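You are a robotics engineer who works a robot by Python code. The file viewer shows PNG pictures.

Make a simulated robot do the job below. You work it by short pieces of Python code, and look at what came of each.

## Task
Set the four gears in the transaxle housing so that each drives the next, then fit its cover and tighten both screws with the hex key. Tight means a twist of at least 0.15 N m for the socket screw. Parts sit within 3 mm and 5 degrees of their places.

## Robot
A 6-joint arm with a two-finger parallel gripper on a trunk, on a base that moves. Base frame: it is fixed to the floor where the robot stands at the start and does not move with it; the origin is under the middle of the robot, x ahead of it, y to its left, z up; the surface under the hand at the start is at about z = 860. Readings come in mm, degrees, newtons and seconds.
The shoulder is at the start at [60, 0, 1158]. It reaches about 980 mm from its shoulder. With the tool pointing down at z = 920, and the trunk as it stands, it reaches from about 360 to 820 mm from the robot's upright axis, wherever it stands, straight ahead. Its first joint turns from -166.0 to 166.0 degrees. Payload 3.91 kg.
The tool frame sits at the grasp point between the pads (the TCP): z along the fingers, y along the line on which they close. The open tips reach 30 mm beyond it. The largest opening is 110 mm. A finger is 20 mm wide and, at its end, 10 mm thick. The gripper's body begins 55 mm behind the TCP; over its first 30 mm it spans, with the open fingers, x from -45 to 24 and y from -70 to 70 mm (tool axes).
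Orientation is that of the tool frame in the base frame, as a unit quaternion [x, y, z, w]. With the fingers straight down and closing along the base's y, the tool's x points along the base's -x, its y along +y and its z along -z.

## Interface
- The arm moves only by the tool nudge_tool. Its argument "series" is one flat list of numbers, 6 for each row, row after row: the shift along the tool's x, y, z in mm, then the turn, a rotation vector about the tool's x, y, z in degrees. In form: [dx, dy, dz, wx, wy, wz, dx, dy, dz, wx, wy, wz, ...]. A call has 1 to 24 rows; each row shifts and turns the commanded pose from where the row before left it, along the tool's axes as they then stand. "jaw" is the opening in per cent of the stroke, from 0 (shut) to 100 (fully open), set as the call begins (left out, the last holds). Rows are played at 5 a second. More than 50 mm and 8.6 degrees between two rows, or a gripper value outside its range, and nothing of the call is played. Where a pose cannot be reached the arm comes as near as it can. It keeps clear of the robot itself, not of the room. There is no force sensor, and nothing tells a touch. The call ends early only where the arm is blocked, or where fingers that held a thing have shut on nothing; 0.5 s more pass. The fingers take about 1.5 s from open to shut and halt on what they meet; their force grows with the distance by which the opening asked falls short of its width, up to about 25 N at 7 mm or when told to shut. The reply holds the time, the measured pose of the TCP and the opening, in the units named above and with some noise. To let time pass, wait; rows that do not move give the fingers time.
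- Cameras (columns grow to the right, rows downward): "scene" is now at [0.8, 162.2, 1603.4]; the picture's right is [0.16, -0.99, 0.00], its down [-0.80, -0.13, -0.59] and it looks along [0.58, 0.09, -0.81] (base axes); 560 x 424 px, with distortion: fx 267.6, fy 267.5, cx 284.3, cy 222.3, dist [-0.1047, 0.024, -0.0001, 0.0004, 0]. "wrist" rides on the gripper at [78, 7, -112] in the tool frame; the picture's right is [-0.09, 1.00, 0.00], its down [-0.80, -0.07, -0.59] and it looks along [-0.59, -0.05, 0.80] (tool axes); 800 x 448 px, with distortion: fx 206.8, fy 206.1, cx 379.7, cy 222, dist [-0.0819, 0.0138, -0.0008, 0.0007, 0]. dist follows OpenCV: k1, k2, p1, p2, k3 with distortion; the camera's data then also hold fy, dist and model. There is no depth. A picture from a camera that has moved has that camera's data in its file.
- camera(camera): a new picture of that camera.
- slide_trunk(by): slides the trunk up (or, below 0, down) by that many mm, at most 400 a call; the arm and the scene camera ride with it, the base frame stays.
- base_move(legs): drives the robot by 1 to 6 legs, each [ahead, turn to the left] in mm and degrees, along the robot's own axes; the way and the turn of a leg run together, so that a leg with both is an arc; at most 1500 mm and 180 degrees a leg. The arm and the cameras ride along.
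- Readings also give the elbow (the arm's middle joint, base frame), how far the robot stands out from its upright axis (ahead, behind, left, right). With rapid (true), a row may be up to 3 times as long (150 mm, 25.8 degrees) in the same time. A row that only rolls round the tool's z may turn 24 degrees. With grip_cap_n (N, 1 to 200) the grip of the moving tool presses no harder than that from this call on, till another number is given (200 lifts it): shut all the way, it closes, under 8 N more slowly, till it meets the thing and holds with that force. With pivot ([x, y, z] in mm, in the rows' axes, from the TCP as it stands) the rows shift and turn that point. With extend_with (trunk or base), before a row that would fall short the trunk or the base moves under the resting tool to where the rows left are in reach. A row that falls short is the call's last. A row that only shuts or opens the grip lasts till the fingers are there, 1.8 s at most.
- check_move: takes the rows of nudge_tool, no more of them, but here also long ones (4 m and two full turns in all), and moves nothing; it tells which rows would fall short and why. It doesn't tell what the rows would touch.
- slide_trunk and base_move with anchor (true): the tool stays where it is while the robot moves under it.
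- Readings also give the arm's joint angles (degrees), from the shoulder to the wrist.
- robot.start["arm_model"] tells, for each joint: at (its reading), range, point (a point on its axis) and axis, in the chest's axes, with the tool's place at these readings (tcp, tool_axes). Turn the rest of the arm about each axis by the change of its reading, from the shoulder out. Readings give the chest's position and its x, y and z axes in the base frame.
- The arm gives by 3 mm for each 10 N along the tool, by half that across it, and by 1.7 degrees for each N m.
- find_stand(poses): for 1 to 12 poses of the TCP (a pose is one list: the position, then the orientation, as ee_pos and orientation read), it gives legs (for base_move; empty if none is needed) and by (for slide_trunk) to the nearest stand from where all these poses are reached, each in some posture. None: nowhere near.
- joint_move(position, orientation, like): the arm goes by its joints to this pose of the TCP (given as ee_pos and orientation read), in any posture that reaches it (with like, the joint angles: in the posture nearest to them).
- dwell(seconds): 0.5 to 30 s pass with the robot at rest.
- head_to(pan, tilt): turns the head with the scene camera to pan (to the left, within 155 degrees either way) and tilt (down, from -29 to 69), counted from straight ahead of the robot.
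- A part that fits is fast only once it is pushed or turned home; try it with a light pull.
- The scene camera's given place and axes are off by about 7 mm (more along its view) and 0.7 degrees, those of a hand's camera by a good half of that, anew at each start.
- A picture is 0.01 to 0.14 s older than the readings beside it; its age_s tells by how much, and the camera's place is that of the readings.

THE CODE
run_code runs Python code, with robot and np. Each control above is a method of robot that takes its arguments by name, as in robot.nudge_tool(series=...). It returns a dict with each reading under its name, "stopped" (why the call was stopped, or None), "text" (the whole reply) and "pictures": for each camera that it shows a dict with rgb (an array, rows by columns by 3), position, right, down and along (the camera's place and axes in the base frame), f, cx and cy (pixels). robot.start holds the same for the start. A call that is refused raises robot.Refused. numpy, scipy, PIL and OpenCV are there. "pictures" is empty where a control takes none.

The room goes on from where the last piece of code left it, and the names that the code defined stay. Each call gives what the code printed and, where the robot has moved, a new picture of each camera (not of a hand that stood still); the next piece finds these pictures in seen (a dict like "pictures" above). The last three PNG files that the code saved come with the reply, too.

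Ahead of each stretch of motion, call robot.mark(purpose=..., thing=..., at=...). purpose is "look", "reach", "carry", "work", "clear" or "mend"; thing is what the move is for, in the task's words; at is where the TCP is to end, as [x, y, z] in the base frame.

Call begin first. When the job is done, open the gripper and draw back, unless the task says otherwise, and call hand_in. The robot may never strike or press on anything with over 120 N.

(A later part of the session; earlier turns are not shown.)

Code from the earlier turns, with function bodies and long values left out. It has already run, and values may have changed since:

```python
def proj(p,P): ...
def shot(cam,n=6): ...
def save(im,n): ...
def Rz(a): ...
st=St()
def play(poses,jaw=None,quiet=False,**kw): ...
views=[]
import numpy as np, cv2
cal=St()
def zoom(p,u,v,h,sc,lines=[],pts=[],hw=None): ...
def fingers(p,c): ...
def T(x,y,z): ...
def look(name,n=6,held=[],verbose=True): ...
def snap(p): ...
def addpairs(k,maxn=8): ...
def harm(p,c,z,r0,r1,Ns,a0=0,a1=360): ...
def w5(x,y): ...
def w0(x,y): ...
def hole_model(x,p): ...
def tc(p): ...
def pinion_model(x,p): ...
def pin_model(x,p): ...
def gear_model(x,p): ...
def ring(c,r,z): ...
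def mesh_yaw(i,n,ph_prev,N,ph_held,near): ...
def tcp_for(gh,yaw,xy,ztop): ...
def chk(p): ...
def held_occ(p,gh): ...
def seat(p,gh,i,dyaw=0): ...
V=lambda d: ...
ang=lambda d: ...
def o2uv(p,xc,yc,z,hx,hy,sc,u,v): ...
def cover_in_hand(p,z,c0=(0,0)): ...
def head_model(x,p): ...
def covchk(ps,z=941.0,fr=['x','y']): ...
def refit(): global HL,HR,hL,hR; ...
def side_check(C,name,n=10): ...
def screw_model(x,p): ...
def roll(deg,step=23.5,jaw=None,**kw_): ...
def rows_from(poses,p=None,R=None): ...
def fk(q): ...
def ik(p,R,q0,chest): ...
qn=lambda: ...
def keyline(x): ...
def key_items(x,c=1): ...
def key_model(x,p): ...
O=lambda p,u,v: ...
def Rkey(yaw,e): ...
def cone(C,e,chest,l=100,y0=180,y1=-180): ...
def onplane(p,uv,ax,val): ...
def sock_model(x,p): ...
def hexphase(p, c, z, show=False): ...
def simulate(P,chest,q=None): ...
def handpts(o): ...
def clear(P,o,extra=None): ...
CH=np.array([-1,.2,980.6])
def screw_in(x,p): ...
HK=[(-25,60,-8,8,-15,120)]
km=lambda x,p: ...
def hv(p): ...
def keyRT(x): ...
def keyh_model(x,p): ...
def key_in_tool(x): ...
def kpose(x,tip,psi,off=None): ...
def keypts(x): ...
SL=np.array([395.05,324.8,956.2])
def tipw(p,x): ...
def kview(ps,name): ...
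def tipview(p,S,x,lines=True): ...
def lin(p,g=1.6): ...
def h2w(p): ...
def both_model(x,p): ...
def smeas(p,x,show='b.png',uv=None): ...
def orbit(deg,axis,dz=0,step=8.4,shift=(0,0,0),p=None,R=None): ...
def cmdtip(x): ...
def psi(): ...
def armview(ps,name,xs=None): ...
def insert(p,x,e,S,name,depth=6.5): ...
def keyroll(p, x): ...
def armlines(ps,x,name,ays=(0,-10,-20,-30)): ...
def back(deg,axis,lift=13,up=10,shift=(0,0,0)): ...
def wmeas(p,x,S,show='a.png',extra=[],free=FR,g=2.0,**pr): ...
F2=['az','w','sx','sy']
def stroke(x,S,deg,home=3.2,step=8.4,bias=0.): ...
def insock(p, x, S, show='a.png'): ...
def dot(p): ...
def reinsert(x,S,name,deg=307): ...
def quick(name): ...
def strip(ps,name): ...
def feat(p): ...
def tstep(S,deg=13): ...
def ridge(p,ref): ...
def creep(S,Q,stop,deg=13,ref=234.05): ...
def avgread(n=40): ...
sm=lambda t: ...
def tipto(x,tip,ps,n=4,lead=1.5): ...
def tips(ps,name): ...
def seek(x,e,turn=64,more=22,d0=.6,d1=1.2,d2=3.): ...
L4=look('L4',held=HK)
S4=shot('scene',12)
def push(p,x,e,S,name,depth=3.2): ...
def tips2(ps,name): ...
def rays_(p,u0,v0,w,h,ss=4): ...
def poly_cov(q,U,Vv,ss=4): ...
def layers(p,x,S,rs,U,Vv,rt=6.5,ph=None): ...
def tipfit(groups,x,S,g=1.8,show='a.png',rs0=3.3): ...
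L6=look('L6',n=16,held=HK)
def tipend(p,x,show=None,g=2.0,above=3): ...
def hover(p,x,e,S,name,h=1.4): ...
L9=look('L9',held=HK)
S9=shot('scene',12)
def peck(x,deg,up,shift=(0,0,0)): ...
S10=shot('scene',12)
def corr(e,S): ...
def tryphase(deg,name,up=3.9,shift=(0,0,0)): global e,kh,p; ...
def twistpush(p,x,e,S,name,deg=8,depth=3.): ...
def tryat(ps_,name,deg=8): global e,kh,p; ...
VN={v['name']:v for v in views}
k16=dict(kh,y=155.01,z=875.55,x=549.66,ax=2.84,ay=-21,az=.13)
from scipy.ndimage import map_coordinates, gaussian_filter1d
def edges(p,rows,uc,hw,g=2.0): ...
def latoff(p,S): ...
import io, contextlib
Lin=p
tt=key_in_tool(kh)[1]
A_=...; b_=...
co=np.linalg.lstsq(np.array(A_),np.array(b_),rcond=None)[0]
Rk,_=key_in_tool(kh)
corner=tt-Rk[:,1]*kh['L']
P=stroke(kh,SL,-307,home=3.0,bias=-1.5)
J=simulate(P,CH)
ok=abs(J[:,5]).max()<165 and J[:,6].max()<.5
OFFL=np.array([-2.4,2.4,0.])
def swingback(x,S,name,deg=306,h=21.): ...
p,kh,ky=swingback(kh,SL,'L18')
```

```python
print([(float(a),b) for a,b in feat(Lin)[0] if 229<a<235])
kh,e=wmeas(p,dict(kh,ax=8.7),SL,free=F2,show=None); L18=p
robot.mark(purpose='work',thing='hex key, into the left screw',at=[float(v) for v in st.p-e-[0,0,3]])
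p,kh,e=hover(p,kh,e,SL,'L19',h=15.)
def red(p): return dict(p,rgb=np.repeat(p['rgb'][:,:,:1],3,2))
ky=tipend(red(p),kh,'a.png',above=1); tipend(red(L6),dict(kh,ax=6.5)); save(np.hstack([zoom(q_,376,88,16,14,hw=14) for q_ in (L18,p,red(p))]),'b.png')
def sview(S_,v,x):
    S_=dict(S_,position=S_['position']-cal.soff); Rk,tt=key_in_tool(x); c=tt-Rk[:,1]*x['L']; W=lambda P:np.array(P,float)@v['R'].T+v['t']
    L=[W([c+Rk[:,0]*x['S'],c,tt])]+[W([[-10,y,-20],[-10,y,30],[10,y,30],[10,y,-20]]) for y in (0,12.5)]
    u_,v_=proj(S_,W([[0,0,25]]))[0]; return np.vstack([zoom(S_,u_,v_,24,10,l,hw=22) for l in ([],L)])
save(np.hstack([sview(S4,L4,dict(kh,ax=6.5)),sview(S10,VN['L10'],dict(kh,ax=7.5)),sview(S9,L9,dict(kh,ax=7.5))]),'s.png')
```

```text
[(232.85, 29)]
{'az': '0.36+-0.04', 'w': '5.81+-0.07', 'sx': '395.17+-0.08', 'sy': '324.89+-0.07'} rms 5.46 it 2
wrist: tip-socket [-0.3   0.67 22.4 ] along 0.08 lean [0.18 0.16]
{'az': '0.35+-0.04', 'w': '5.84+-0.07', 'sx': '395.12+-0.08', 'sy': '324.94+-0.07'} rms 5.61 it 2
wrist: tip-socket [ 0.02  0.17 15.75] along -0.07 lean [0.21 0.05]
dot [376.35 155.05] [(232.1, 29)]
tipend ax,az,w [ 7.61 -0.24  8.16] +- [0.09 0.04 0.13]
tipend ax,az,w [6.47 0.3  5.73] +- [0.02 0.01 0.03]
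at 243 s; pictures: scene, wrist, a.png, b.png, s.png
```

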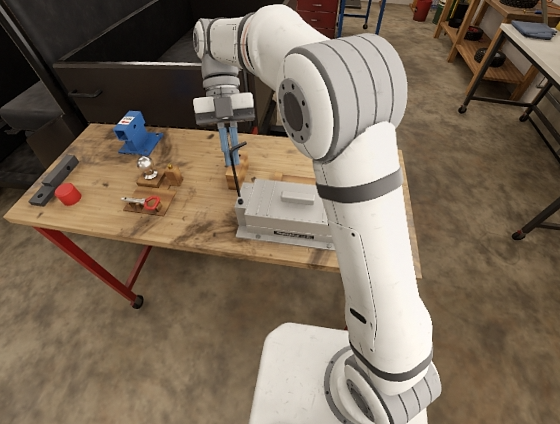

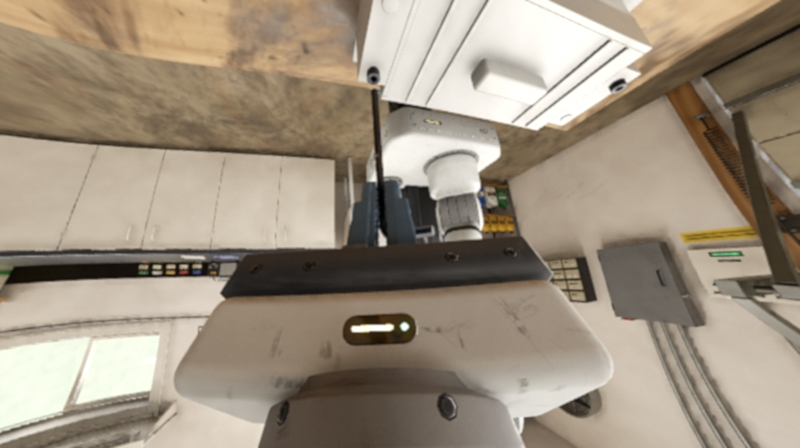

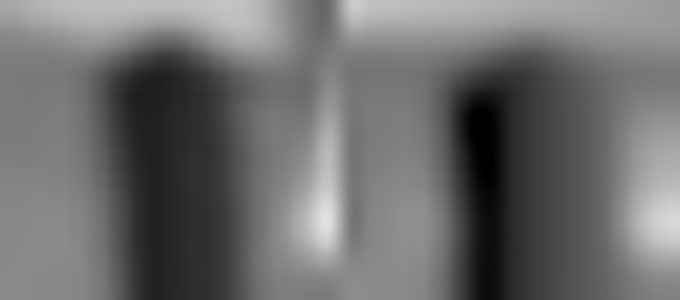

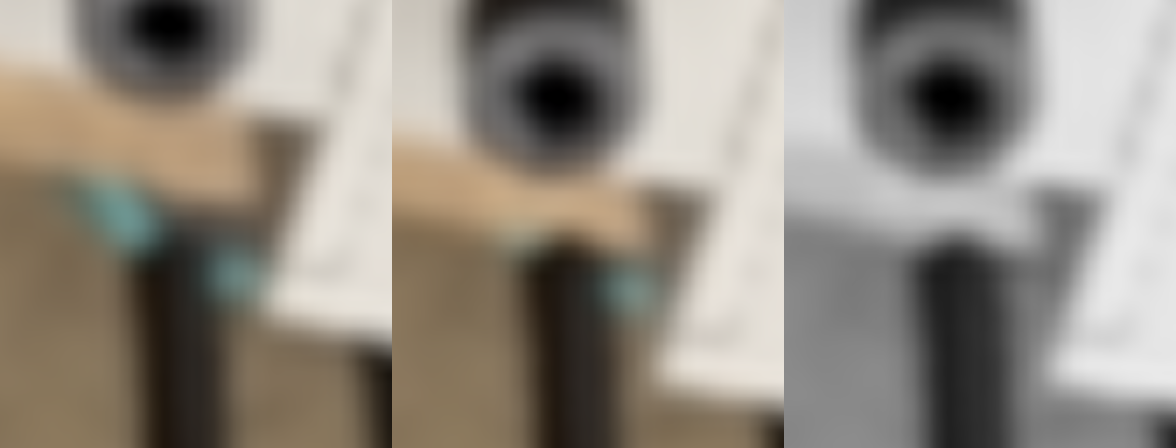

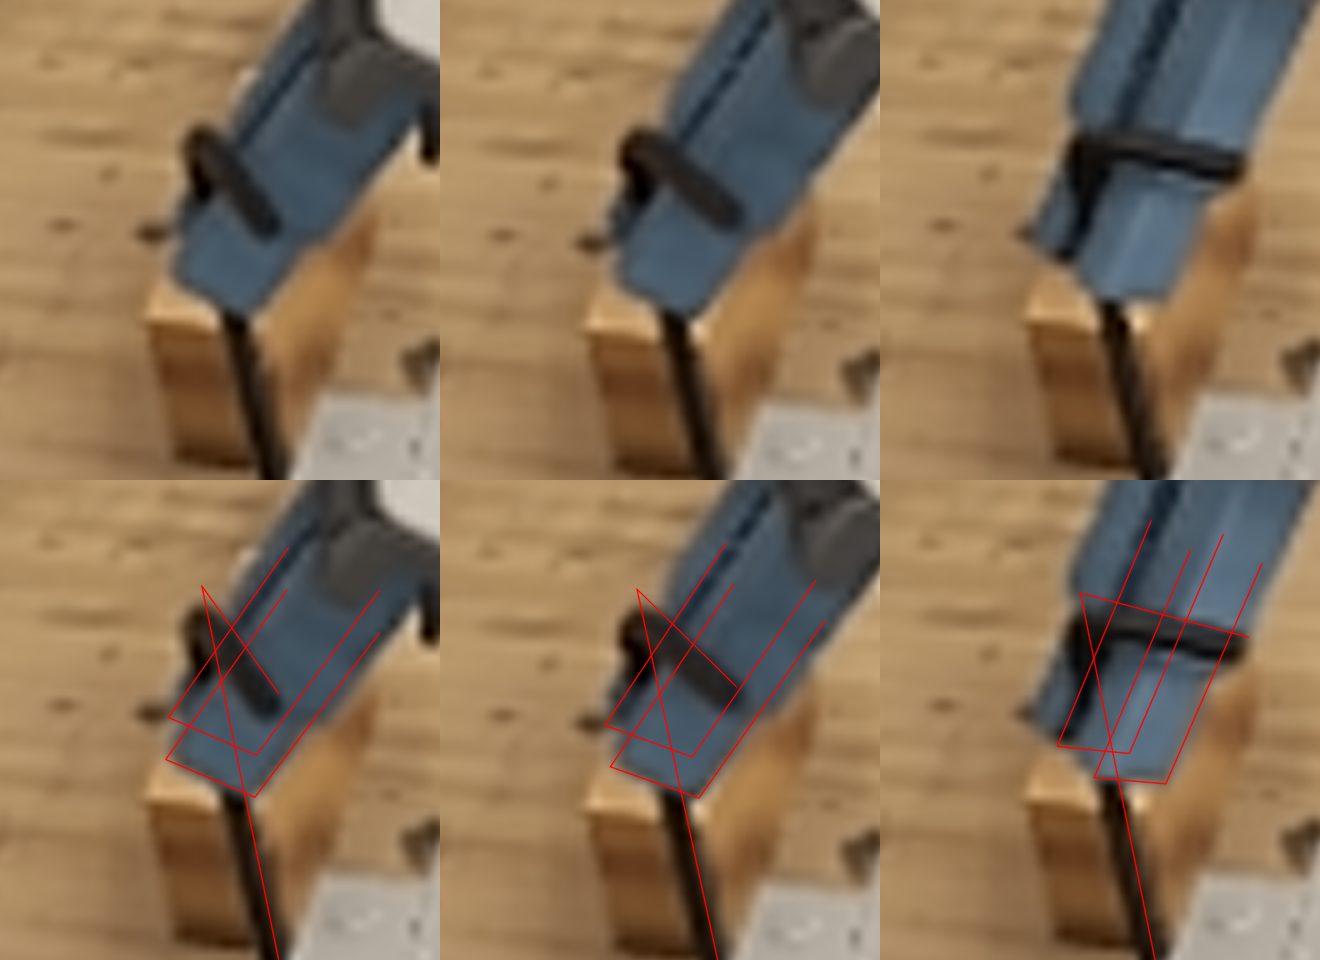

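```python
def prof(p,x,g=2.):
    t=tipw(p,x)[0]; u,v=proj(p,np.array([t]))[0]; I=(np.asarray(p['rgb'],float)[:,:,0]/255)**g; vs=np.arange(int(v)-7,int(v)+3)
    Rk,tt=key_in_tool(x); R=p['R']@Rk; a=np.radians(np.arange(6)*60); C=proj(p,np.c_[3.35*np.cos(a),np.zeros(6),3.35*np.sin(a)]@R.T+t); print('model top edge',np.sort(C[:,1])[:2],'u',u)
    print(vs)
    for du in (-6,-4.5,-1,0,1,4.5): print(du,np.round(100*map_coordinates(I,[vs,np.full(len(vs),u+du)],order=3)).astype(int))
prof(L6,dict(kh,ax=6.55)); prof(p,dict(kh,ax=8.95)); prof(VN['r16a'],k16)
```

```text
model top edge [91.6  93.06] u 374.22121454594463
[87 88 89 90 91 92 93 94 95 96]
-6 [59 55 50 40 30 26 26 26 26 25]
-4.5 [59 56 50 40 30 26 25 24 23 23]
-1 [56 55 52 42 29 16  7  3  2  2]
0 [56 55 52 43 29 15  7  4  3  3]
1 [58 57 54 45 31 17  9  5  5  4]
4.5 [60 58 54 45 33 25 23 22 22 22]
model top edge [87.55 89.01] u 373.77168721577857
[83 84 85 86 87 88 89 90 91 92]
-6 [47 56 58 57 49 36 26 23 23 24]
-4.5 [33 50 60 60 53 41 29 22 21 22]
-1 [15 27 49 60 53 33 13  3  1  2]
0 [16 29 50 60 52 29 10  3  2  2]
1 [19 33 51 59 53 32 12  4  3  3]
4.5 [64 65 53 49 52 50 37 21 16 18]
model top edge [ 99.69 101.12] u 375.5513118017377
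[ 95  96  97  98  99 100 101 102 103 104]
-6 [65 71 75 77 77 77 76 76 77 77]
-4.5 [35 49 64 74 78 79 78 77 77 77]
-1 [14 22 25 34 49 43 21  6  2  2]
0 [ 9 17 21 28 40 32 14  3  1  1]
1 [ 5 12 18 27 41 36 17  5  2  1]
4.5 [16 23 36 57 73 79 78 75 73 73]
at 243 s; pictures: none, as the robot has not moved
```

```python
L19=p
kh,e=wmeas(p,dict(kh,ax=8.57,y=kh['y']+.55),SL,free=F2,show=None)
def goin(p,x,e,S,name):
    ps=[p]; p,x,e=hover(p,x,e,S,name+'b',h=1.5); ps.append(p)
    if np.hypot(e[0],e[1])>=.8: p,x,e=hover(p,x,e,S,name+'c',h=1.2); ps.append(p)
    if np.hypot(e[0],e[1])<.85: p,x,e=push(p,x,e,S,name+'d',depth=3.); ps.append(p)
    tips(ps,'b.png'); return p,x,e
def tips(ps,name): save(np.hstack([np.clip(zoom(p,376,90,16,14,hw=10)/160.,0,1)**.7*255 for p in ps]),name)
p,kh,e=goin(p,kh,e,SL,'L20')
```

```text
{'az': '0.36+-0.04', 'w': '5.84+-0.07', 'sx': '395.12+-0.08', 'sy': '324.94+-0.07'} rms 5.63 it 2
wrist: tip-socket [-0.29  0.08 15.2 ] along 0.25 lean [0.08 0.02]
{'az': '0.34+-0.04', 'w': '5.87+-0.08', 'sx': '395.34+-0.09', 'sy': '325.06+-0.07'} rms 5.38 it 3
wrist: tip-socket [-0.55  0.02  0.37] along 0.52 lean [-0.01  0.06]
dot [376.65 154.95] [(232.1, 30)]
110 L20d n 392 d [-0.25 -0.05  0.11 -0.03  0.   -0.05] true-cmd [-3.27  2.09  4.76] [ 0.01 -0.2   0.19] [0.22 0.19 0.21]
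{'az': '0.32+-0.04', 'w': '5.94+-0.08', 'sx': '395.06+-0.09', 'sy': '325.06+-0.07'} rms 5.53 it 3
wrist: tip-socket [ 0.92 -0.47 -0.31] along -0.72 lean [0.24 0.02]
dot [376.45 154.95] tip [395.97 324.59 955.  ] open 4.9
at 245 s; pictures: scene, wrist, b.png
```

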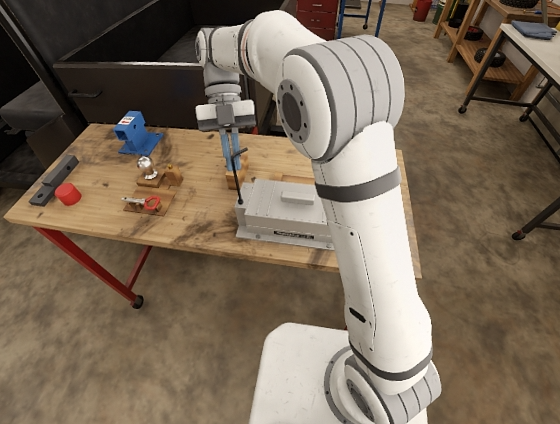

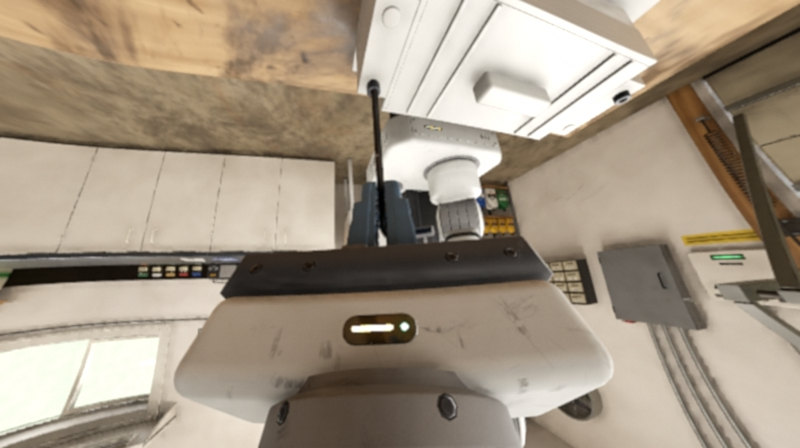

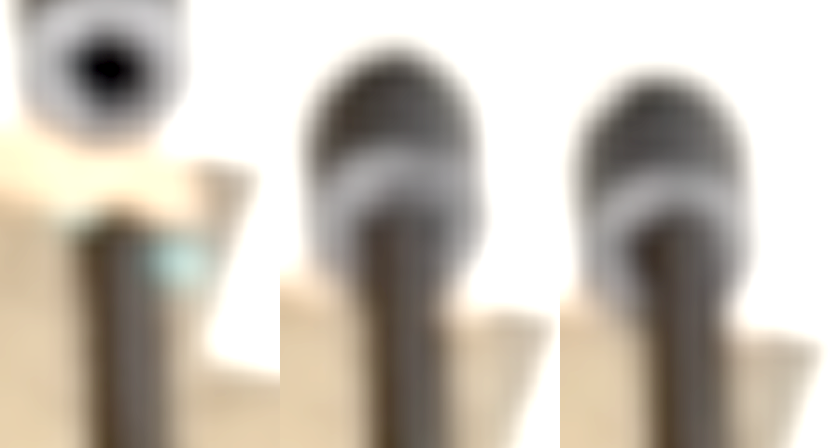

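```python
def slidein(p,x,e,S,name,gain=1.1):
    c=-gain*e*[1,1,0]
    robot.mark(purpose='work',thing='hex key, into the screw',at=[float(v) for v in st.p+c])
    play([(st.p+f*c+[0,0,d],st.R) for f,d in ((.2,1.8),(.6,1.9),(1,1.7),(1,.8),(1,0))])
    p=look(name,held=HK); x,e=wmeas(p,x,S,free=F2,show=None); print('dot',dot(p),'tip',tipw(p,x)[0]); return p,x,e
q_=p; p,kh,e=slidein(p,kh,e,SL,'L21'); tips([q_,p],'b.png')
```

```text
t 246.5 cmd [ 411.5   327.61 1072.53] err [-2.4   1.39  4.37] rot err [-0.24  0.06  0.14] open 4.9 j [-38.2, 30.1, 0.0, 76.8, 12.8, 109.8, -159.8] stopped None
111 L21 n 378 d [-0.26  0.22 -0.05  0.01  0.01 -0.  ] true-cmd [-3.23  1.44  4.36] [-0.14 -0.03  0.14] [0.22 0.2  0.21]
{'az': '0.39+-0.04', 'w': '5.93+-0.08', 'sx': '395.15+-0.09', 'sy': '324.97+-0.08'} rms 5.62 it 3
wrist: tip-socket [-0.56 -0.72 -0.65] along 0.75 lean [ 0.05 -0.07]
dot [376.55 154.75] tip [394.6  324.26 954.65]
at 247 s; pictures: scene, wrist, b.png
```

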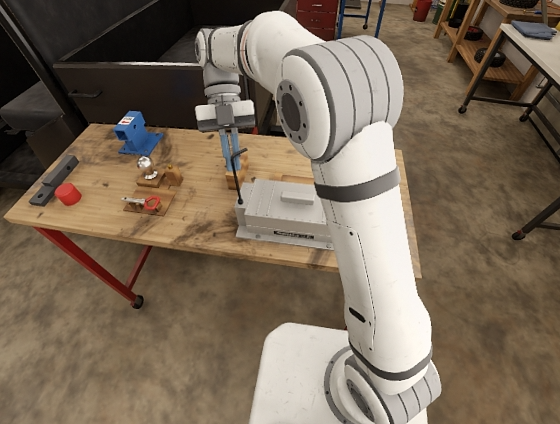

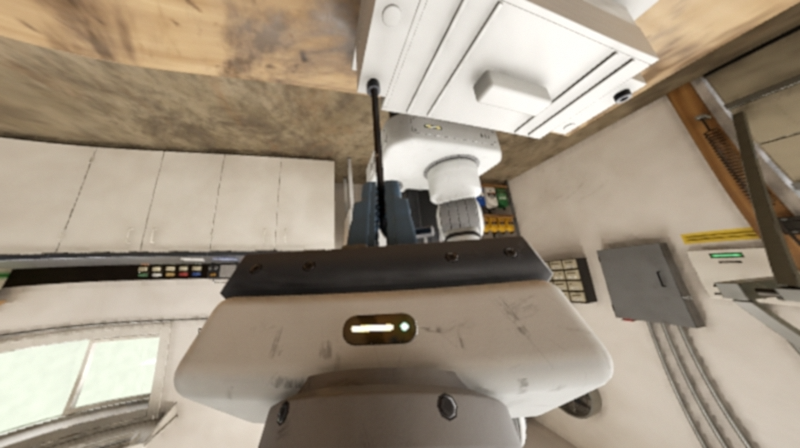

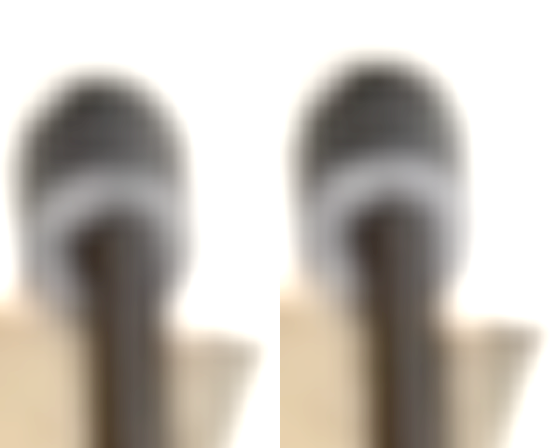

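```python
print(latoff(p,SL),latoff(q_,SL),latoff(Lin,SL+[0,0,1]))
def slidein(p,x,c,S,name,deg=0.,up=1.9):
    tt=key_in_tool(x)[1]; t0=cmdtip(x); P=[]
    for f,d in ((.2,up),(.6,up),(1,up*.8),(1,up*.4),(1,0)):
        R=Rz(deg*f)@st.R; P.append((t0+f*np.array(c)+[0,0,d]-R@tt,R))
    robot.mark(purpose='work',thing='hex key, into the screw',at=[float(v) for v in P[-1][0]])
    play(P); p=look(name,held=HK); x,e=wmeas(p,x,S,free=F2,show=None); print('dot',dot(p),'tip',tipw(p,x)[0],'lat',latoff(p,S)[0]); return p,x,e
q_=p; p,kh,e=slidein(p,kh,[.1,.6,0],SL,'L22',2.); tips([q_,p],'b.png')
```

```text
(np.float64(1.378725945803149), np.float64(12.290853095656585), np.float64(0.053949187105738546)) (np.float64(1.400640866345163), np.float64(12.324132748588898), np.float64(0.05146310055711925)) (np.float64(0.6068616933414075), np.float64(12.494070291240485), np.float64(0.0527521805258515))
t 247.7 cmd [ 411.44  328.69 1072.53] err [-2.74  0.61  5.47] rot err [0.13 0.24 0.33] open 4.9 j [-38.7, 30.2, 0.0, 76.5, 12.0, 110.2, -161.6] stopped None
112 L22 n 333 d [ 0.38  1.41 -0.3   0.02 -0.02 -0.04] true-cmd [-3.69  0.97  4.28] [0.11 0.18 0.26] [0.24 0.14 0.11]
{'az': '0.41+-0.04', 'w': '5.79+-0.07', 'sx': '395.19+-0.09', 'sy': '325.04+-0.07'} rms 5.68 it 3
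wrist: tip-socket [-1.4 -0.1 -0.7] along 1.34 lean [-0.17  0.2 ]
dot [376.85 154.65] tip [393.8  324.94 954.6 ] lat 0.4487864598455853
at 248 s; pictures: scene, wrist, b.png
```

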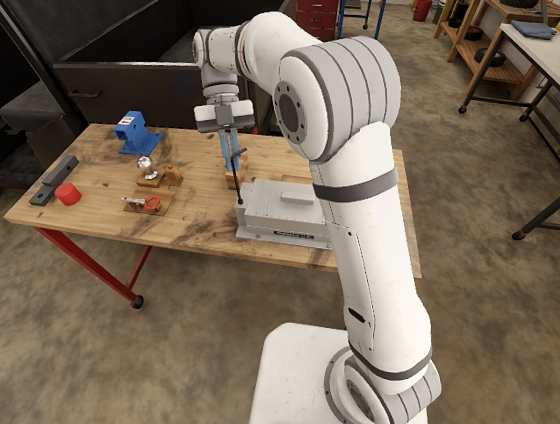

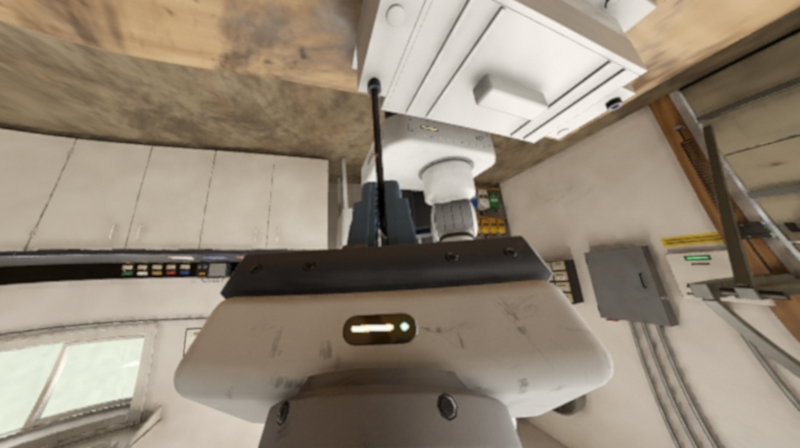

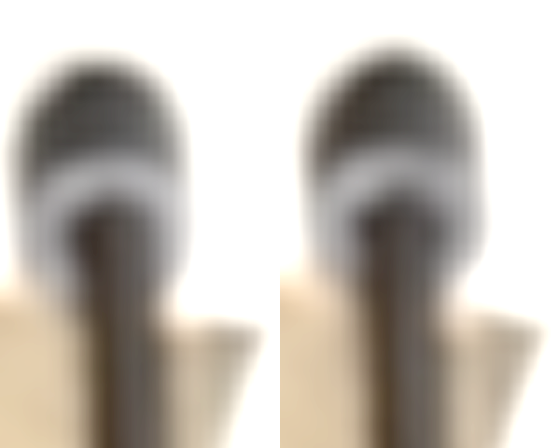

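```python
SL[2]-=.4
kh,e=wmeas(p,dict(kh,ax=9.6),SL,free=F2,show=None)
def fine(p,x,e,S,name,tol=.4,nmax=4,h=.8):
    ps=[p]
    for i in range(nmax):
        if np.hypot(e[0],e[1])<tol and e[2]<2: break
        c=-(.7 if np.hypot(e[0],e[1])>1 else .5)*e; c[2]=-(e[2]-h)*(.8 if abs(e[2]-h)>.4 else 0)
        play([(st.p+c,st.R)],quiet=True); p=look(name+str(i),held=HK,verbose=False)
        with contextlib.redirect_stdout(io.StringIO()): x,e=wmeas(p,x,S,free=F2,show=None)
        print('c',c,'e',e,'dot',dot(p),'lat %.2f'%latoff(p,S)[0]); ps.append(p)
    return p,x,e,ps
robot.mark(purpose='mend',thing='hex key, into the left screw',at=[float(v) for v in st.p-e*[1,1,0]])
play([(st.p+[0,0,2.5],st.R),(st.p-.6*e*[1,1,0]+[0,0,3.9],st.R)],quiet=True)
p=look('L23',held=HK); kh,e=wmeas(p,kh,SL,free=F2,show=None); print(dot(p),feat(p))
p,kh,e,ps=fine(p,kh,e,SL,'L23_'); tips([VN.get('L20b',[v for v in views if v['name']=='L20b'][0])]+ps,'b.png')
```

```text
{'az': '0.36+-0.04', 'w': '5.76+-0.07', 'sx': '395.10+-0.09', 'sy': '325.02+-0.08'} rms 5.71 it 3
wrist: tip-socket [ 0.51  0.53 -0.29] along -0.67 lean [0.81 0.52]
113 L23 n 337 d [ 0.42  0.64 -0.78 -0.01 -0.05 -0.  ] true-cmd [-2.92  1.56  1.61] [0.11 0.21 0.25] [0.23 0.13 0.1 ]
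{'az': '0.37+-0.04', 'w': '5.76+-0.07', 'sx': '395.17+-0.09', 'sy': '324.98+-0.07'} rms 5.56 it 4
wrist: tip-socket [0.84 0.84 0.95] along -1.08 lean [0.78 0.52]
[376.75 154.55] [[(np.float64(228.05), -8), (np.float64(232.55), 28), (np.float64(236.45), -19)]]
c [-0.59 -0.58 -0.  ] e [0.01 0.76 0.92] dot [376.55 154.65] lat 0.19
c [-0.01 -0.38 -0.  ] e [0.   0.85 1.05] dot [376.75 154.55] lat 0.05
c [-0.   -0.42 -0.  ] e [0.24 0.03 0.83] dot [376.65 154.65] lat 0.69
at 250 s; pictures: scene, wrist, b.png
```

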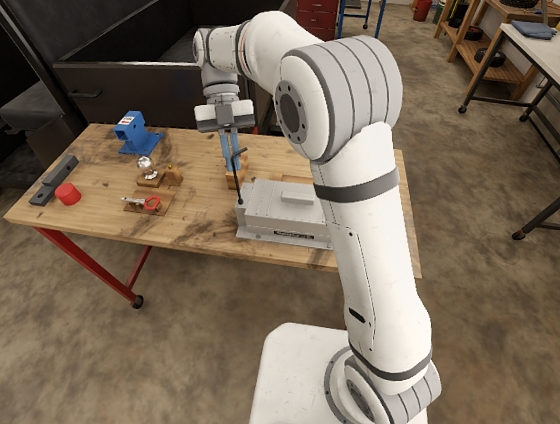

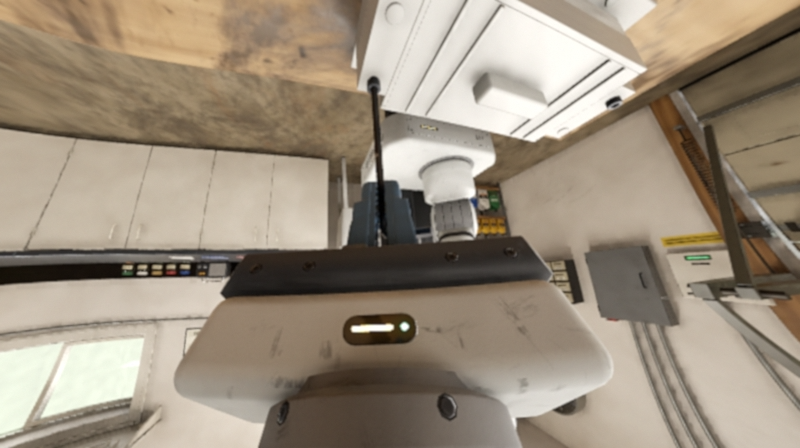

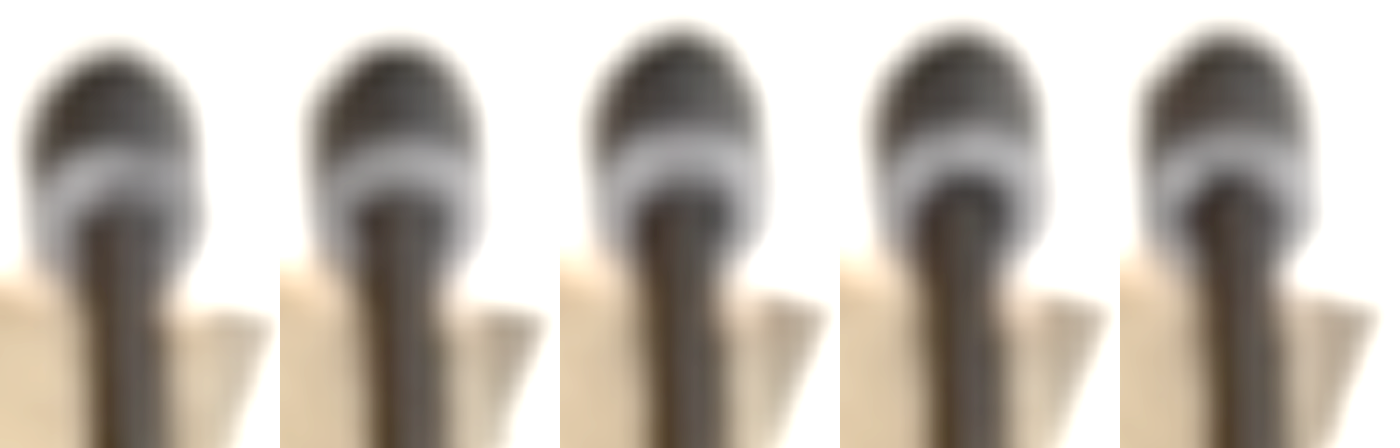

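```python
robot.mark(purpose='work',thing='hex key, into the left screw',at=[float(v) for v in st.p-[0,0,3.6]])
q_=p; p,kh,e=push(p,kh,e*[0,0,1],SL,'L24',depth=2.6); tips([q_,p],'b.png'); print(latoff(p,SL))
```

```text
117 L24 n 361 d [-0.57  0.38  0.08  0.    0.03  0.02] true-cmd [-3.03  1.9   1.56] [0.27 0.41 0.21] [0.21 0.12 0.09]
{'az': '0.30+-0.04', 'w': '5.81+-0.08', 'sx': '395.16+-0.09', 'sy': '325.02+-0.08'} rms 5.71 it 3
wrist: tip-socket [-0.24  0.   -2.5 ] along 0.23 lean [0.6  0.63]
dot [376.25 154.75] tip [394.92 325.02 952.4 ] open 5.0
(np.float64(0.6648446249053578), np.float64(12.491256602511891), np.float64(0.05583527285972998))
at 251 s; pictures: scene, wrist, b.png
```

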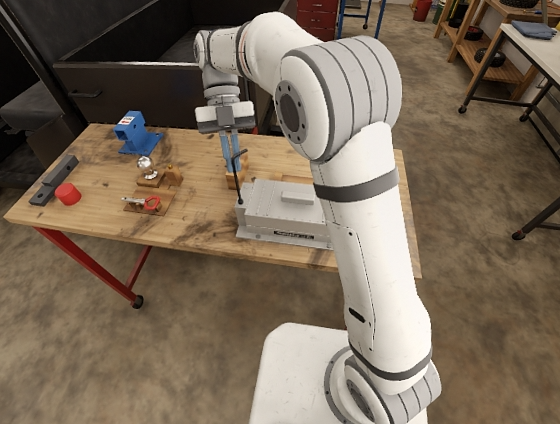

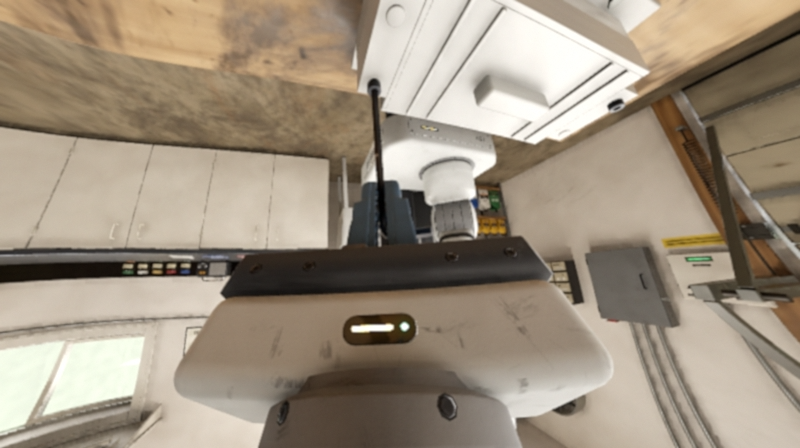

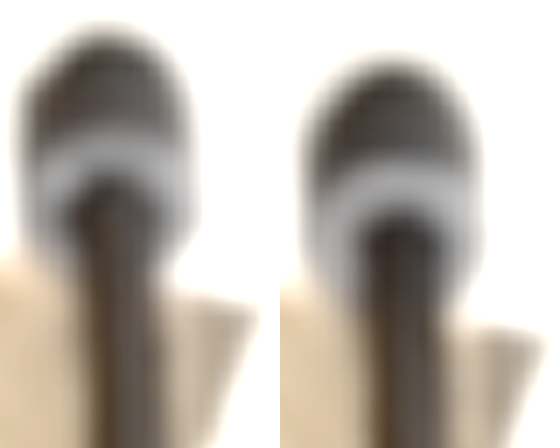

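```python
SL[2]-=.3; kh=dict(kh,z=kh['z']-2.7,ax=kh['ax']+1.47,y=kh['y']+.3); kh=insock(p,kh,SL,show=None); Lin=p; print(tipw(p,kh))
st.off=np.array([-2.9,1.75,1.2])
def stroke2(x,S,name,end=-107.6,home=3.6,bias=-1.):
    global SS,pm
    d1=(psi()-88)%360; P=stroke(x,S,-d1,home=home,step=8.3,bias=bias); P2=orbit(end-88,S-st.off,(end-88)*1.25/360,8.55,p=P[-1][0],R=P[-1][1])
    J=simulate(P+P2,CH); c=clear(P+P2,5,keypts(x)); print(c,len(P),len(P2),J[-1],J[:,4].min()); assert abs(J[:,5]).max()<165 and J[:,6].max()<.5 and all(k.startswith('key') for k in c)
    robot.mark(purpose='work',thing='left screw, with the hex key',at=[float(v) for v in P2[-1][0]])
    play(P); assert not st.r['stopped']; SS=shot('scene',8); pm=look(name+'m',held=HK); xm=insock(pm,x,S-[0,0,(d1-8)*1.25/360],show=None)
    play(P2); S[2]-=(d1+88-end-8)*1.25/360
    p=look(name,held=HK); x=insock(p,x,S,show=None); print(feat(p)); save(sview(SS,pm,xm),'s.png'); return p,x
p,kh=stroke2(kh,SL,'L25'); strip([Lin,p],'b.png'); print(SL)
```

```text
{'az': '0.35+-0.04', 'w': '5.81+-0.08', 'sx': '395.06+-0.10', 'sy': '324.98+-0.08'} rms 5.69 it 3
wrist: tip-socket [-0.15  0.12 -2.01] along 0.1 lean [1.96 1.19]
{'az': '0.34+-0.04', 'w': '5.81+-0.07', 'sx': '395.06+-0.10', 'sy': '324.98+-0.08'} rms 5.69 it 3
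wrist: tip-socket [-0.05  0.15 -2.01] along -0.01 lean [2.01 1.2 ]
ax 11.13 dot [376.25 154.75] tip [395.01 325.13 952.6 ] open 5.0 psi -159.6
(array([395.01, 325.13, 952.6 ]), array([ 0.04,  0.02, -1.  ]))
{'key-box': (12.3, 15), 'key-ears': (1.9, 40), 'key-sL': (0.0, 0)} 17 24 [-50.64  31.94  76.05 -15.12 110.46 157.9    0.  ] 17.778865363932006
t 254.8 cmd [ 396.96  303.94 1068.33] err [-3.46  0.16  2.77] rot err [ 0.28 -0.05 -0.  ] open 5.0 j [-27.2, -0.7, 0.0, 121.4, 50.3, 48.7, -91.8] stopped None
118 L25m n 438 d [ 0.08 -0.57  0.51  0.05  0.14 -0.  ] true-cmd [-2.7   0.86  3.19] [0.39 0.   0.16] [0.11 0.2  0.13]
{'az': '-0.01+-0.02', 'w': '5.83+-0.05', 'sx': '394.14+-0.06', 'sy': '324.40+-0.09'} rms 4.63 it 2
wrist: tip-socket [ 0.03 -0.85 -3.95] along -0.85 lean [-0.35  0.4 ]
{'az': '0.01+-0.02', 'w': '5.86+-0.05', 'sx': '394.14+-0.06', 'sy': '324.40+-0.09'} rms 4.64 it 4
wrist: tip-socket [ 0.08 -0.01 -3.94] along -0.0 lean [-0.32  0.85]
ax 10.67 dot [376.65 155.05] tip [394.22 324.4  950.31] open 5.0 psi 88.0
t 259.9 cmd [ 403.3   340.89 1067.65] err [-5.2   1.21  3.35] rot err [-0.27  0.08  0.29] open 5.0 j [-51.2, 31.6, 0.0, 76.2, -15.1, 110.8, 158.1] stopped None
119 L25 n 488 d [ 0.46  1.12 -0.18 -0.08 -0.03  0.18] true-cmd [-4.31  2.4   2.44] [-0.34  0.07  0.46] [0.22 0.32 0.42]
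{'az': '0.03+-0.02', 'w': '5.71+-0.05', 'sx': '394.25+-0.08', 'sy': '325.25+-0.09'} rms 7.13 it 3
wrist: tip-socket [-0.12  0.01 -4.71] along 0.02 lean [ 0.22 -0.43]
{'az': '0.02+-0.02', 'w': '5.71+-0.05', 'sx': '394.26+-0.08', 'sy': '325.25+-0.09'} rms 7.12 it 3
wrist: tip-socket [-0.12  0.04 -4.71] along 0.0 lean [ 0.23 -0.42]
ax 11.14 dot [376.65 155.05] tip [394.14 325.29 948.86] open 5.0 psi -107.6
[[(np.float64(228.95), -9), (np.float64(233.4), 32), (np.float64(237.45), -23)]]
[394.7  324.6  953.56]
at 260 s; pictures: scene, wrist, s.png, b.png
```

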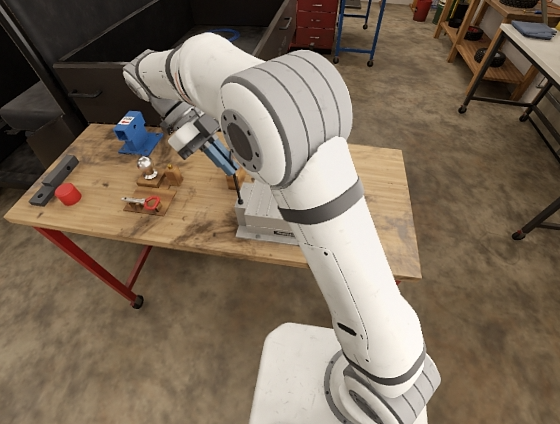

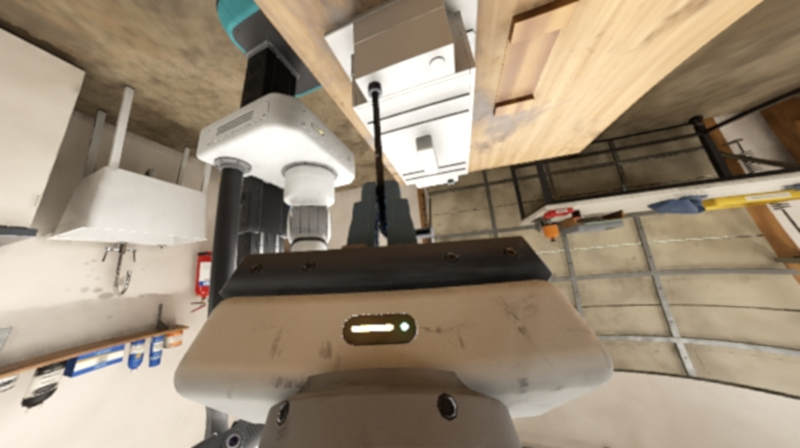

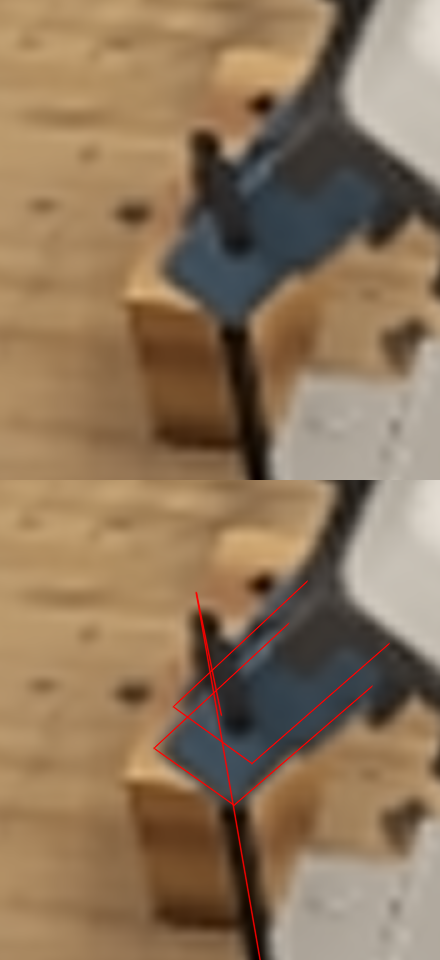

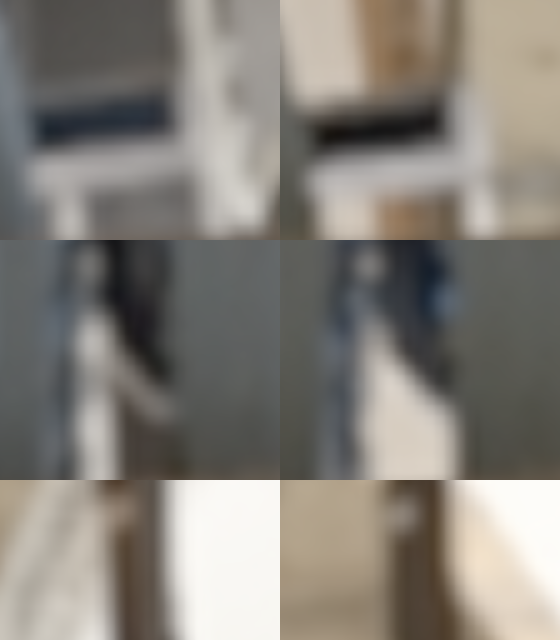

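```python
def swingback(x,S,name,ps1=200.4,h=13.,off=np.array([-3.5,2.2,1.8])):
    P0=orbit(3,cmdtip(x),1.,8.4); play(P0+[(P0[-1][0]+[0,0,d],P0[-1][1]) for d in (2.5,5.5,9)],quiet=True); dz=(st.m-st.p)[2]; print('lift err',dz)
    if dz<-1: raise RuntimeError('key stuck')
    deg=ps1-psi(); tt=key_in_tool(x)[1]; A=cmdtip(x); d=S+[.4,.35,h]-off-A
    play(orbit(deg,A,0,15.1,d),rapid=True)
    p=look(name,n=12,held=HK); x,e=wmeas(p,x,S,free=F2,show=None)
    for q_ in (Lin,p): print(dot(q_),[(float(a),b) for a,b in feat(q_)[0] if 229<a<235])
    prof(p,x); return p,x,e
robot.mark(purpose='work',thing='hex key, back for the next stroke on the left screw',at=[float(v) for v in orbit(308,SL-st.off,18)[-1][0]])
p,kh,e=swingback(kh,SL,'L26'); save(np.hstack([zoom(q_,376,88,16,14,hw=14) for q_ in (L19,p)]),'b.png')
```

```text
lift err 1.6525251021930671
t 266.3 cmd [ 415.17  329.55 1086.1 ] err [-3.27  1.05 -0.  ] rot err [0.   0.03 0.56] open 4.9 j [-38.4, 31.9, 0.0, 73.2, 12.6, 114.3, -161.5] stopped None
120 L26 n 273 d [-0.16 -0.5  -0.12  0.06  0.02 -0.02] true-cmd [-2.76  1.98 -0.26] [0.04 0.13 0.61] [0.25 0.13 0.11]
{'az': '0.45+-0.03', 'w': '5.65+-0.06', 'sx': '394.59+-0.09', 'sy': '324.88+-0.08'} rms 6.00 it 4
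wrist: tip-socket [ 0.77  0.5  10.97] along -0.9 lean [-0.15  0.15]
[376.25 154.75] [(232.55, 28)]
[376.35 153.85] [(232.6, 31)]
model top edge [86.2  87.62] u 373.43189521169774
[82 83 84 85 86 87 88 89 90 91]
-6 [27 31 32 30 26 24 23 24 25 26]
-4.5 [18 20 20 20 21 21 21 23 25 25]
-1 [ 1  5 10 10  5  2  2  1  1  1]
0 [0 3 7 8 5 3 2 2 2 2]
1 [ 1  4  9 10  6  3  3  3  3  3]
4.5 [24 31 45 59 52 33 22 19 20 20]
at 266 s; pictures: scene, wrist, b.png
```

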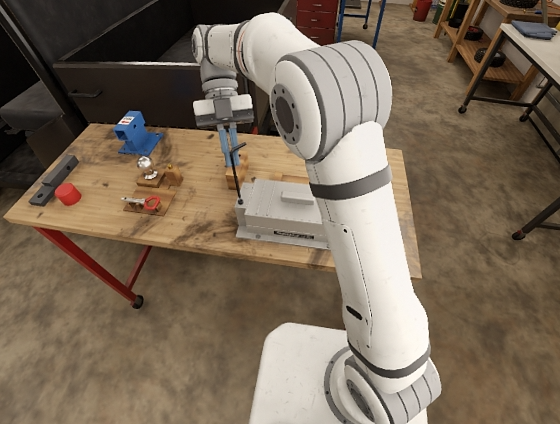

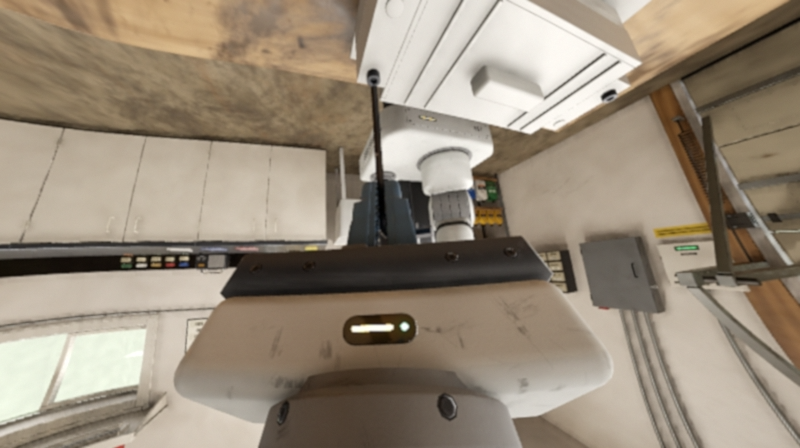

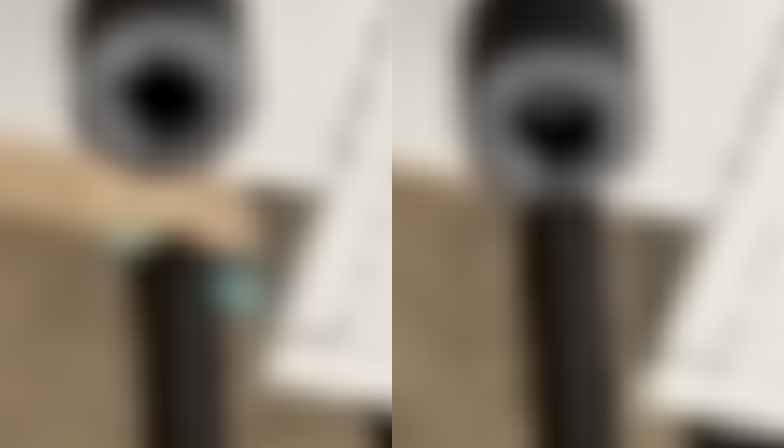

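```python
kh,e=wmeas(p,dict(kh,ax=kh['ax']+1.,y=kh['y']+.15),SL,free=F2,show=None); prof(p,kh)
def goin(p,x,e,S,name):
    robot.mark(purpose='work',thing='hex key, into the screw',at=[float(v) for v in st.p-e-[0,0,2.6]])
    p,x,e=hover(p,x,e*[1.2,1.2,1],S,name+'b',h=1.5); p,x,e,ps=fine(p,x,e,S,name+'_',tol=.42,nmax=5)
    if np.hypot(e[0],e[1])<.45: p,x,e=push(p,x,e*[0,0,1],S,name+'d',depth=2.6); ps.append(p)
    tips(ps,'b.png'); return p,x,e
p,kh,e=goin(p,kh,e,SL,'L27')
```

```text
{'az': '0.43+-0.03', 'w': '5.60+-0.06', 'sx': '394.61+-0.08', 'sy': '324.86+-0.07'} rms 5.84 it 3
wrist: tip-socket [ 2.48  1.13 10.84] along -2.72 lean [0.79 0.48]
model top edge [84.44 85.86] u 373.2925519086335
[80 81 82 83 84 85 86 87 88 89]
-6 [22 25 29 34 34 31 27 24 23 24]
-4.5 [15 16 18 20 20 21 21 21 22 24]
-1 [ 2  0  2  6 11 10  5  2  1  1]
0 [2 0 0 3 7 8 5 3 2 2]
1 [ 1  0  1  4  9 10  6  3  3  3]
4.5 [20 20 22 29 43 57 50 32 22 19]
{'az': '0.26+-0.03', 'w': '5.68+-0.06', 'sx': '394.68+-0.09', 'sy': '324.97+-0.07'} rms 5.78 it 3
wrist: tip-socket [ 0.77 -0.06  1.1 ] along -0.7 lean [0.8  0.34]
dot [376.75 153.95] [(232.7, 31)]
c [-0.38  0.03 -0.  ] e [-0.   -0.16  2.19] dot [376.75 154.05] lat 0.67
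c [ 0.    0.08 -1.11] e [ 0.09 -0.18  0.8 ] dot [376.75 154.15] lat 0.68
124 L27d n 306 d [ 0.47  0.7   0.66 -0.   -0.05 -0.02] true-cmd [-3.26  2.15  0.62] [0.16 0.05 0.38] [0.22 0.12 0.09]
{'az': '0.03+-0.03', 'w': '5.68+-0.06', 'sx': '394.50+-0.09', 'sy': '324.93+-0.07'} rms 6.05 it 3
wrist: tip-socket [-0.03 -0.   -2.17] along 0.03 lean [1.01 0.24]
dot [376.85 153.85] tip [394.47 324.93 951.39] open 5.0
at 269 s; pictures: scene, wrist, b.png
```

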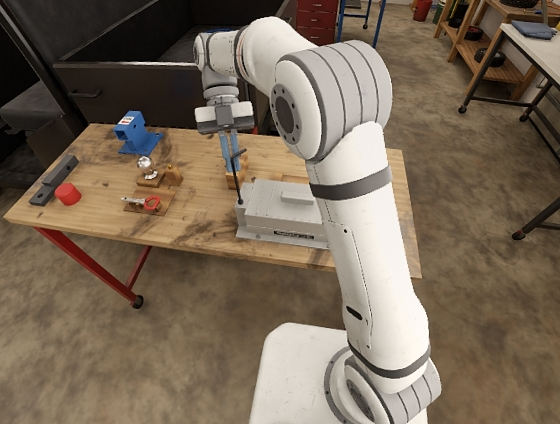

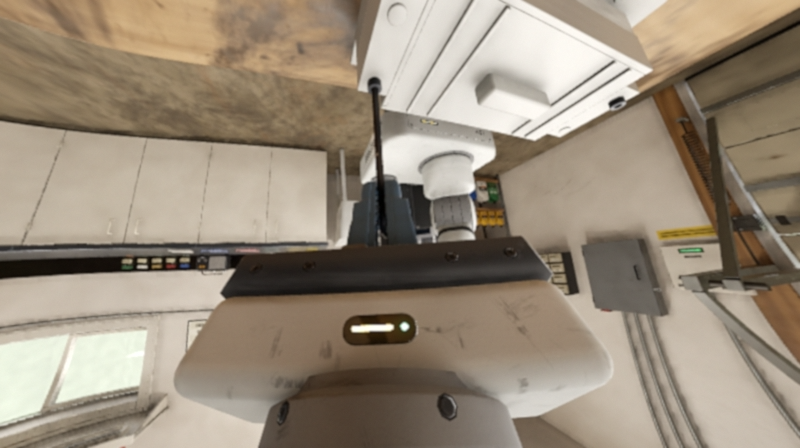

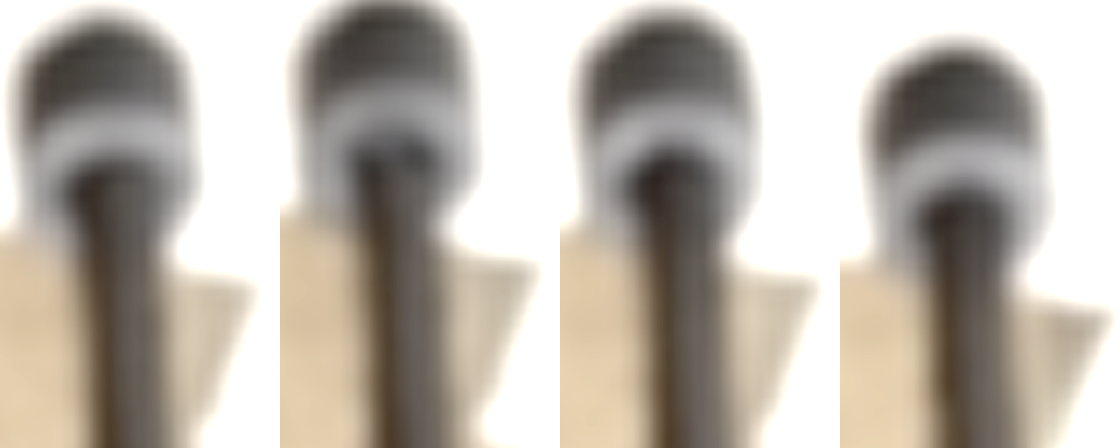

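```python
Lin=p; kin=kh
p,kh=stroke2(dict(kh,ax=11.05,az=.12),SL,'L28',home=3.8); strip([Lin,pm,p],'b.png'); print(SL)
```

```text
{'key-box': (12.3, 15), 'key-ears': (1.5, 40), 'key-sL': (0.0, 0)} 17 24 [-50.57  31.96  76.03 -14.96 110.44 157.78   0.  ] 17.885607772711722
t 273.2 cmd [ 396.9   303.93 1068.09] err [-3.3   1.57  3.21] rot err [ 0.65  0.08 -0.  ] open 5.0 j [-27.2, -0.6, 0.0, 121.5, 50.8, 48.5, -92.3] stopped None
125 L28m n 492 d [-1.28 -0.82  0.63  0.05  0.15  0.22] true-cmd [-2.8   1.28  2.51] [0.66 0.15 0.22] [0.09 0.17 0.1 ]
{'az': '-0.00+-0.02', 'w': '5.85+-0.05', 'sx': '394.05+-0.06', 'sy': '324.59+-0.09'} rms 4.78 it 3
wrist: tip-socket [ 0.11 -0.05 -3.91] along -0.04 lean [-0.27  0.66]
{'az': '0.00+-0.02', 'w': '5.85+-0.05', 'sx': '394.05+-0.06', 'sy': '324.59+-0.09'} rms 4.78 it 3
wrist: tip-socket [ 0.11 -0.01 -3.91] along -0.01 lean [-0.27  0.69]
ax 11.03 dot [376.55 154.65] tip [394.16 324.58 949.29] open 5.0 psi 87.7
t 278.4 cmd [ 403.36  340.89 1067.41] err [-3.96  2.21  1.19] rot err [-0.22 -0.05  0.55] open 5.0 j [-51.2, 31.7, 0.0, 76.2, -15.0, 110.7, 157.9] stopped None
126 L28 n 486 d [-1.05  0.32  1.14 -0.12 -0.05 -0.07] true-cmd [-4.1   2.11  1.3 ] [-0.38  0.02  0.59] [0.21 0.3  0.4 ]
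{'az': '-0.04+-0.02', 'w': '5.69+-0.05', 'sx': '394.33+-0.08', 'sy': '324.95+-0.09'} rms 6.97 it 4
wrist: tip-socket [-0.1   0.02 -5.21] along 0.02 lean [ 0.14 -0.42]
{'az': '-0.05+-0.02', 'w': '5.69+-0.05', 'sx': '394.33+-0.08', 'sy': '324.95+-0.09'} rms 6.97 it 4
wrist: tip-socket [-0.09  0.03 -5.21] along -0.0 lean [ 0.14 -0.42]
ax 11.06 dot [376.75 155.05] tip [394.24 324.99 947.31] open 5.0 psi -107.9
[[(np.float64(228.8), -10), (np.float64(233.2), 31), (np.float64(237.15), -22), (np.float64(241.95), -9)]]
[394.7  324.6  952.52]
at 278 s; pictures: scene, wrist, s.png, b.png
```

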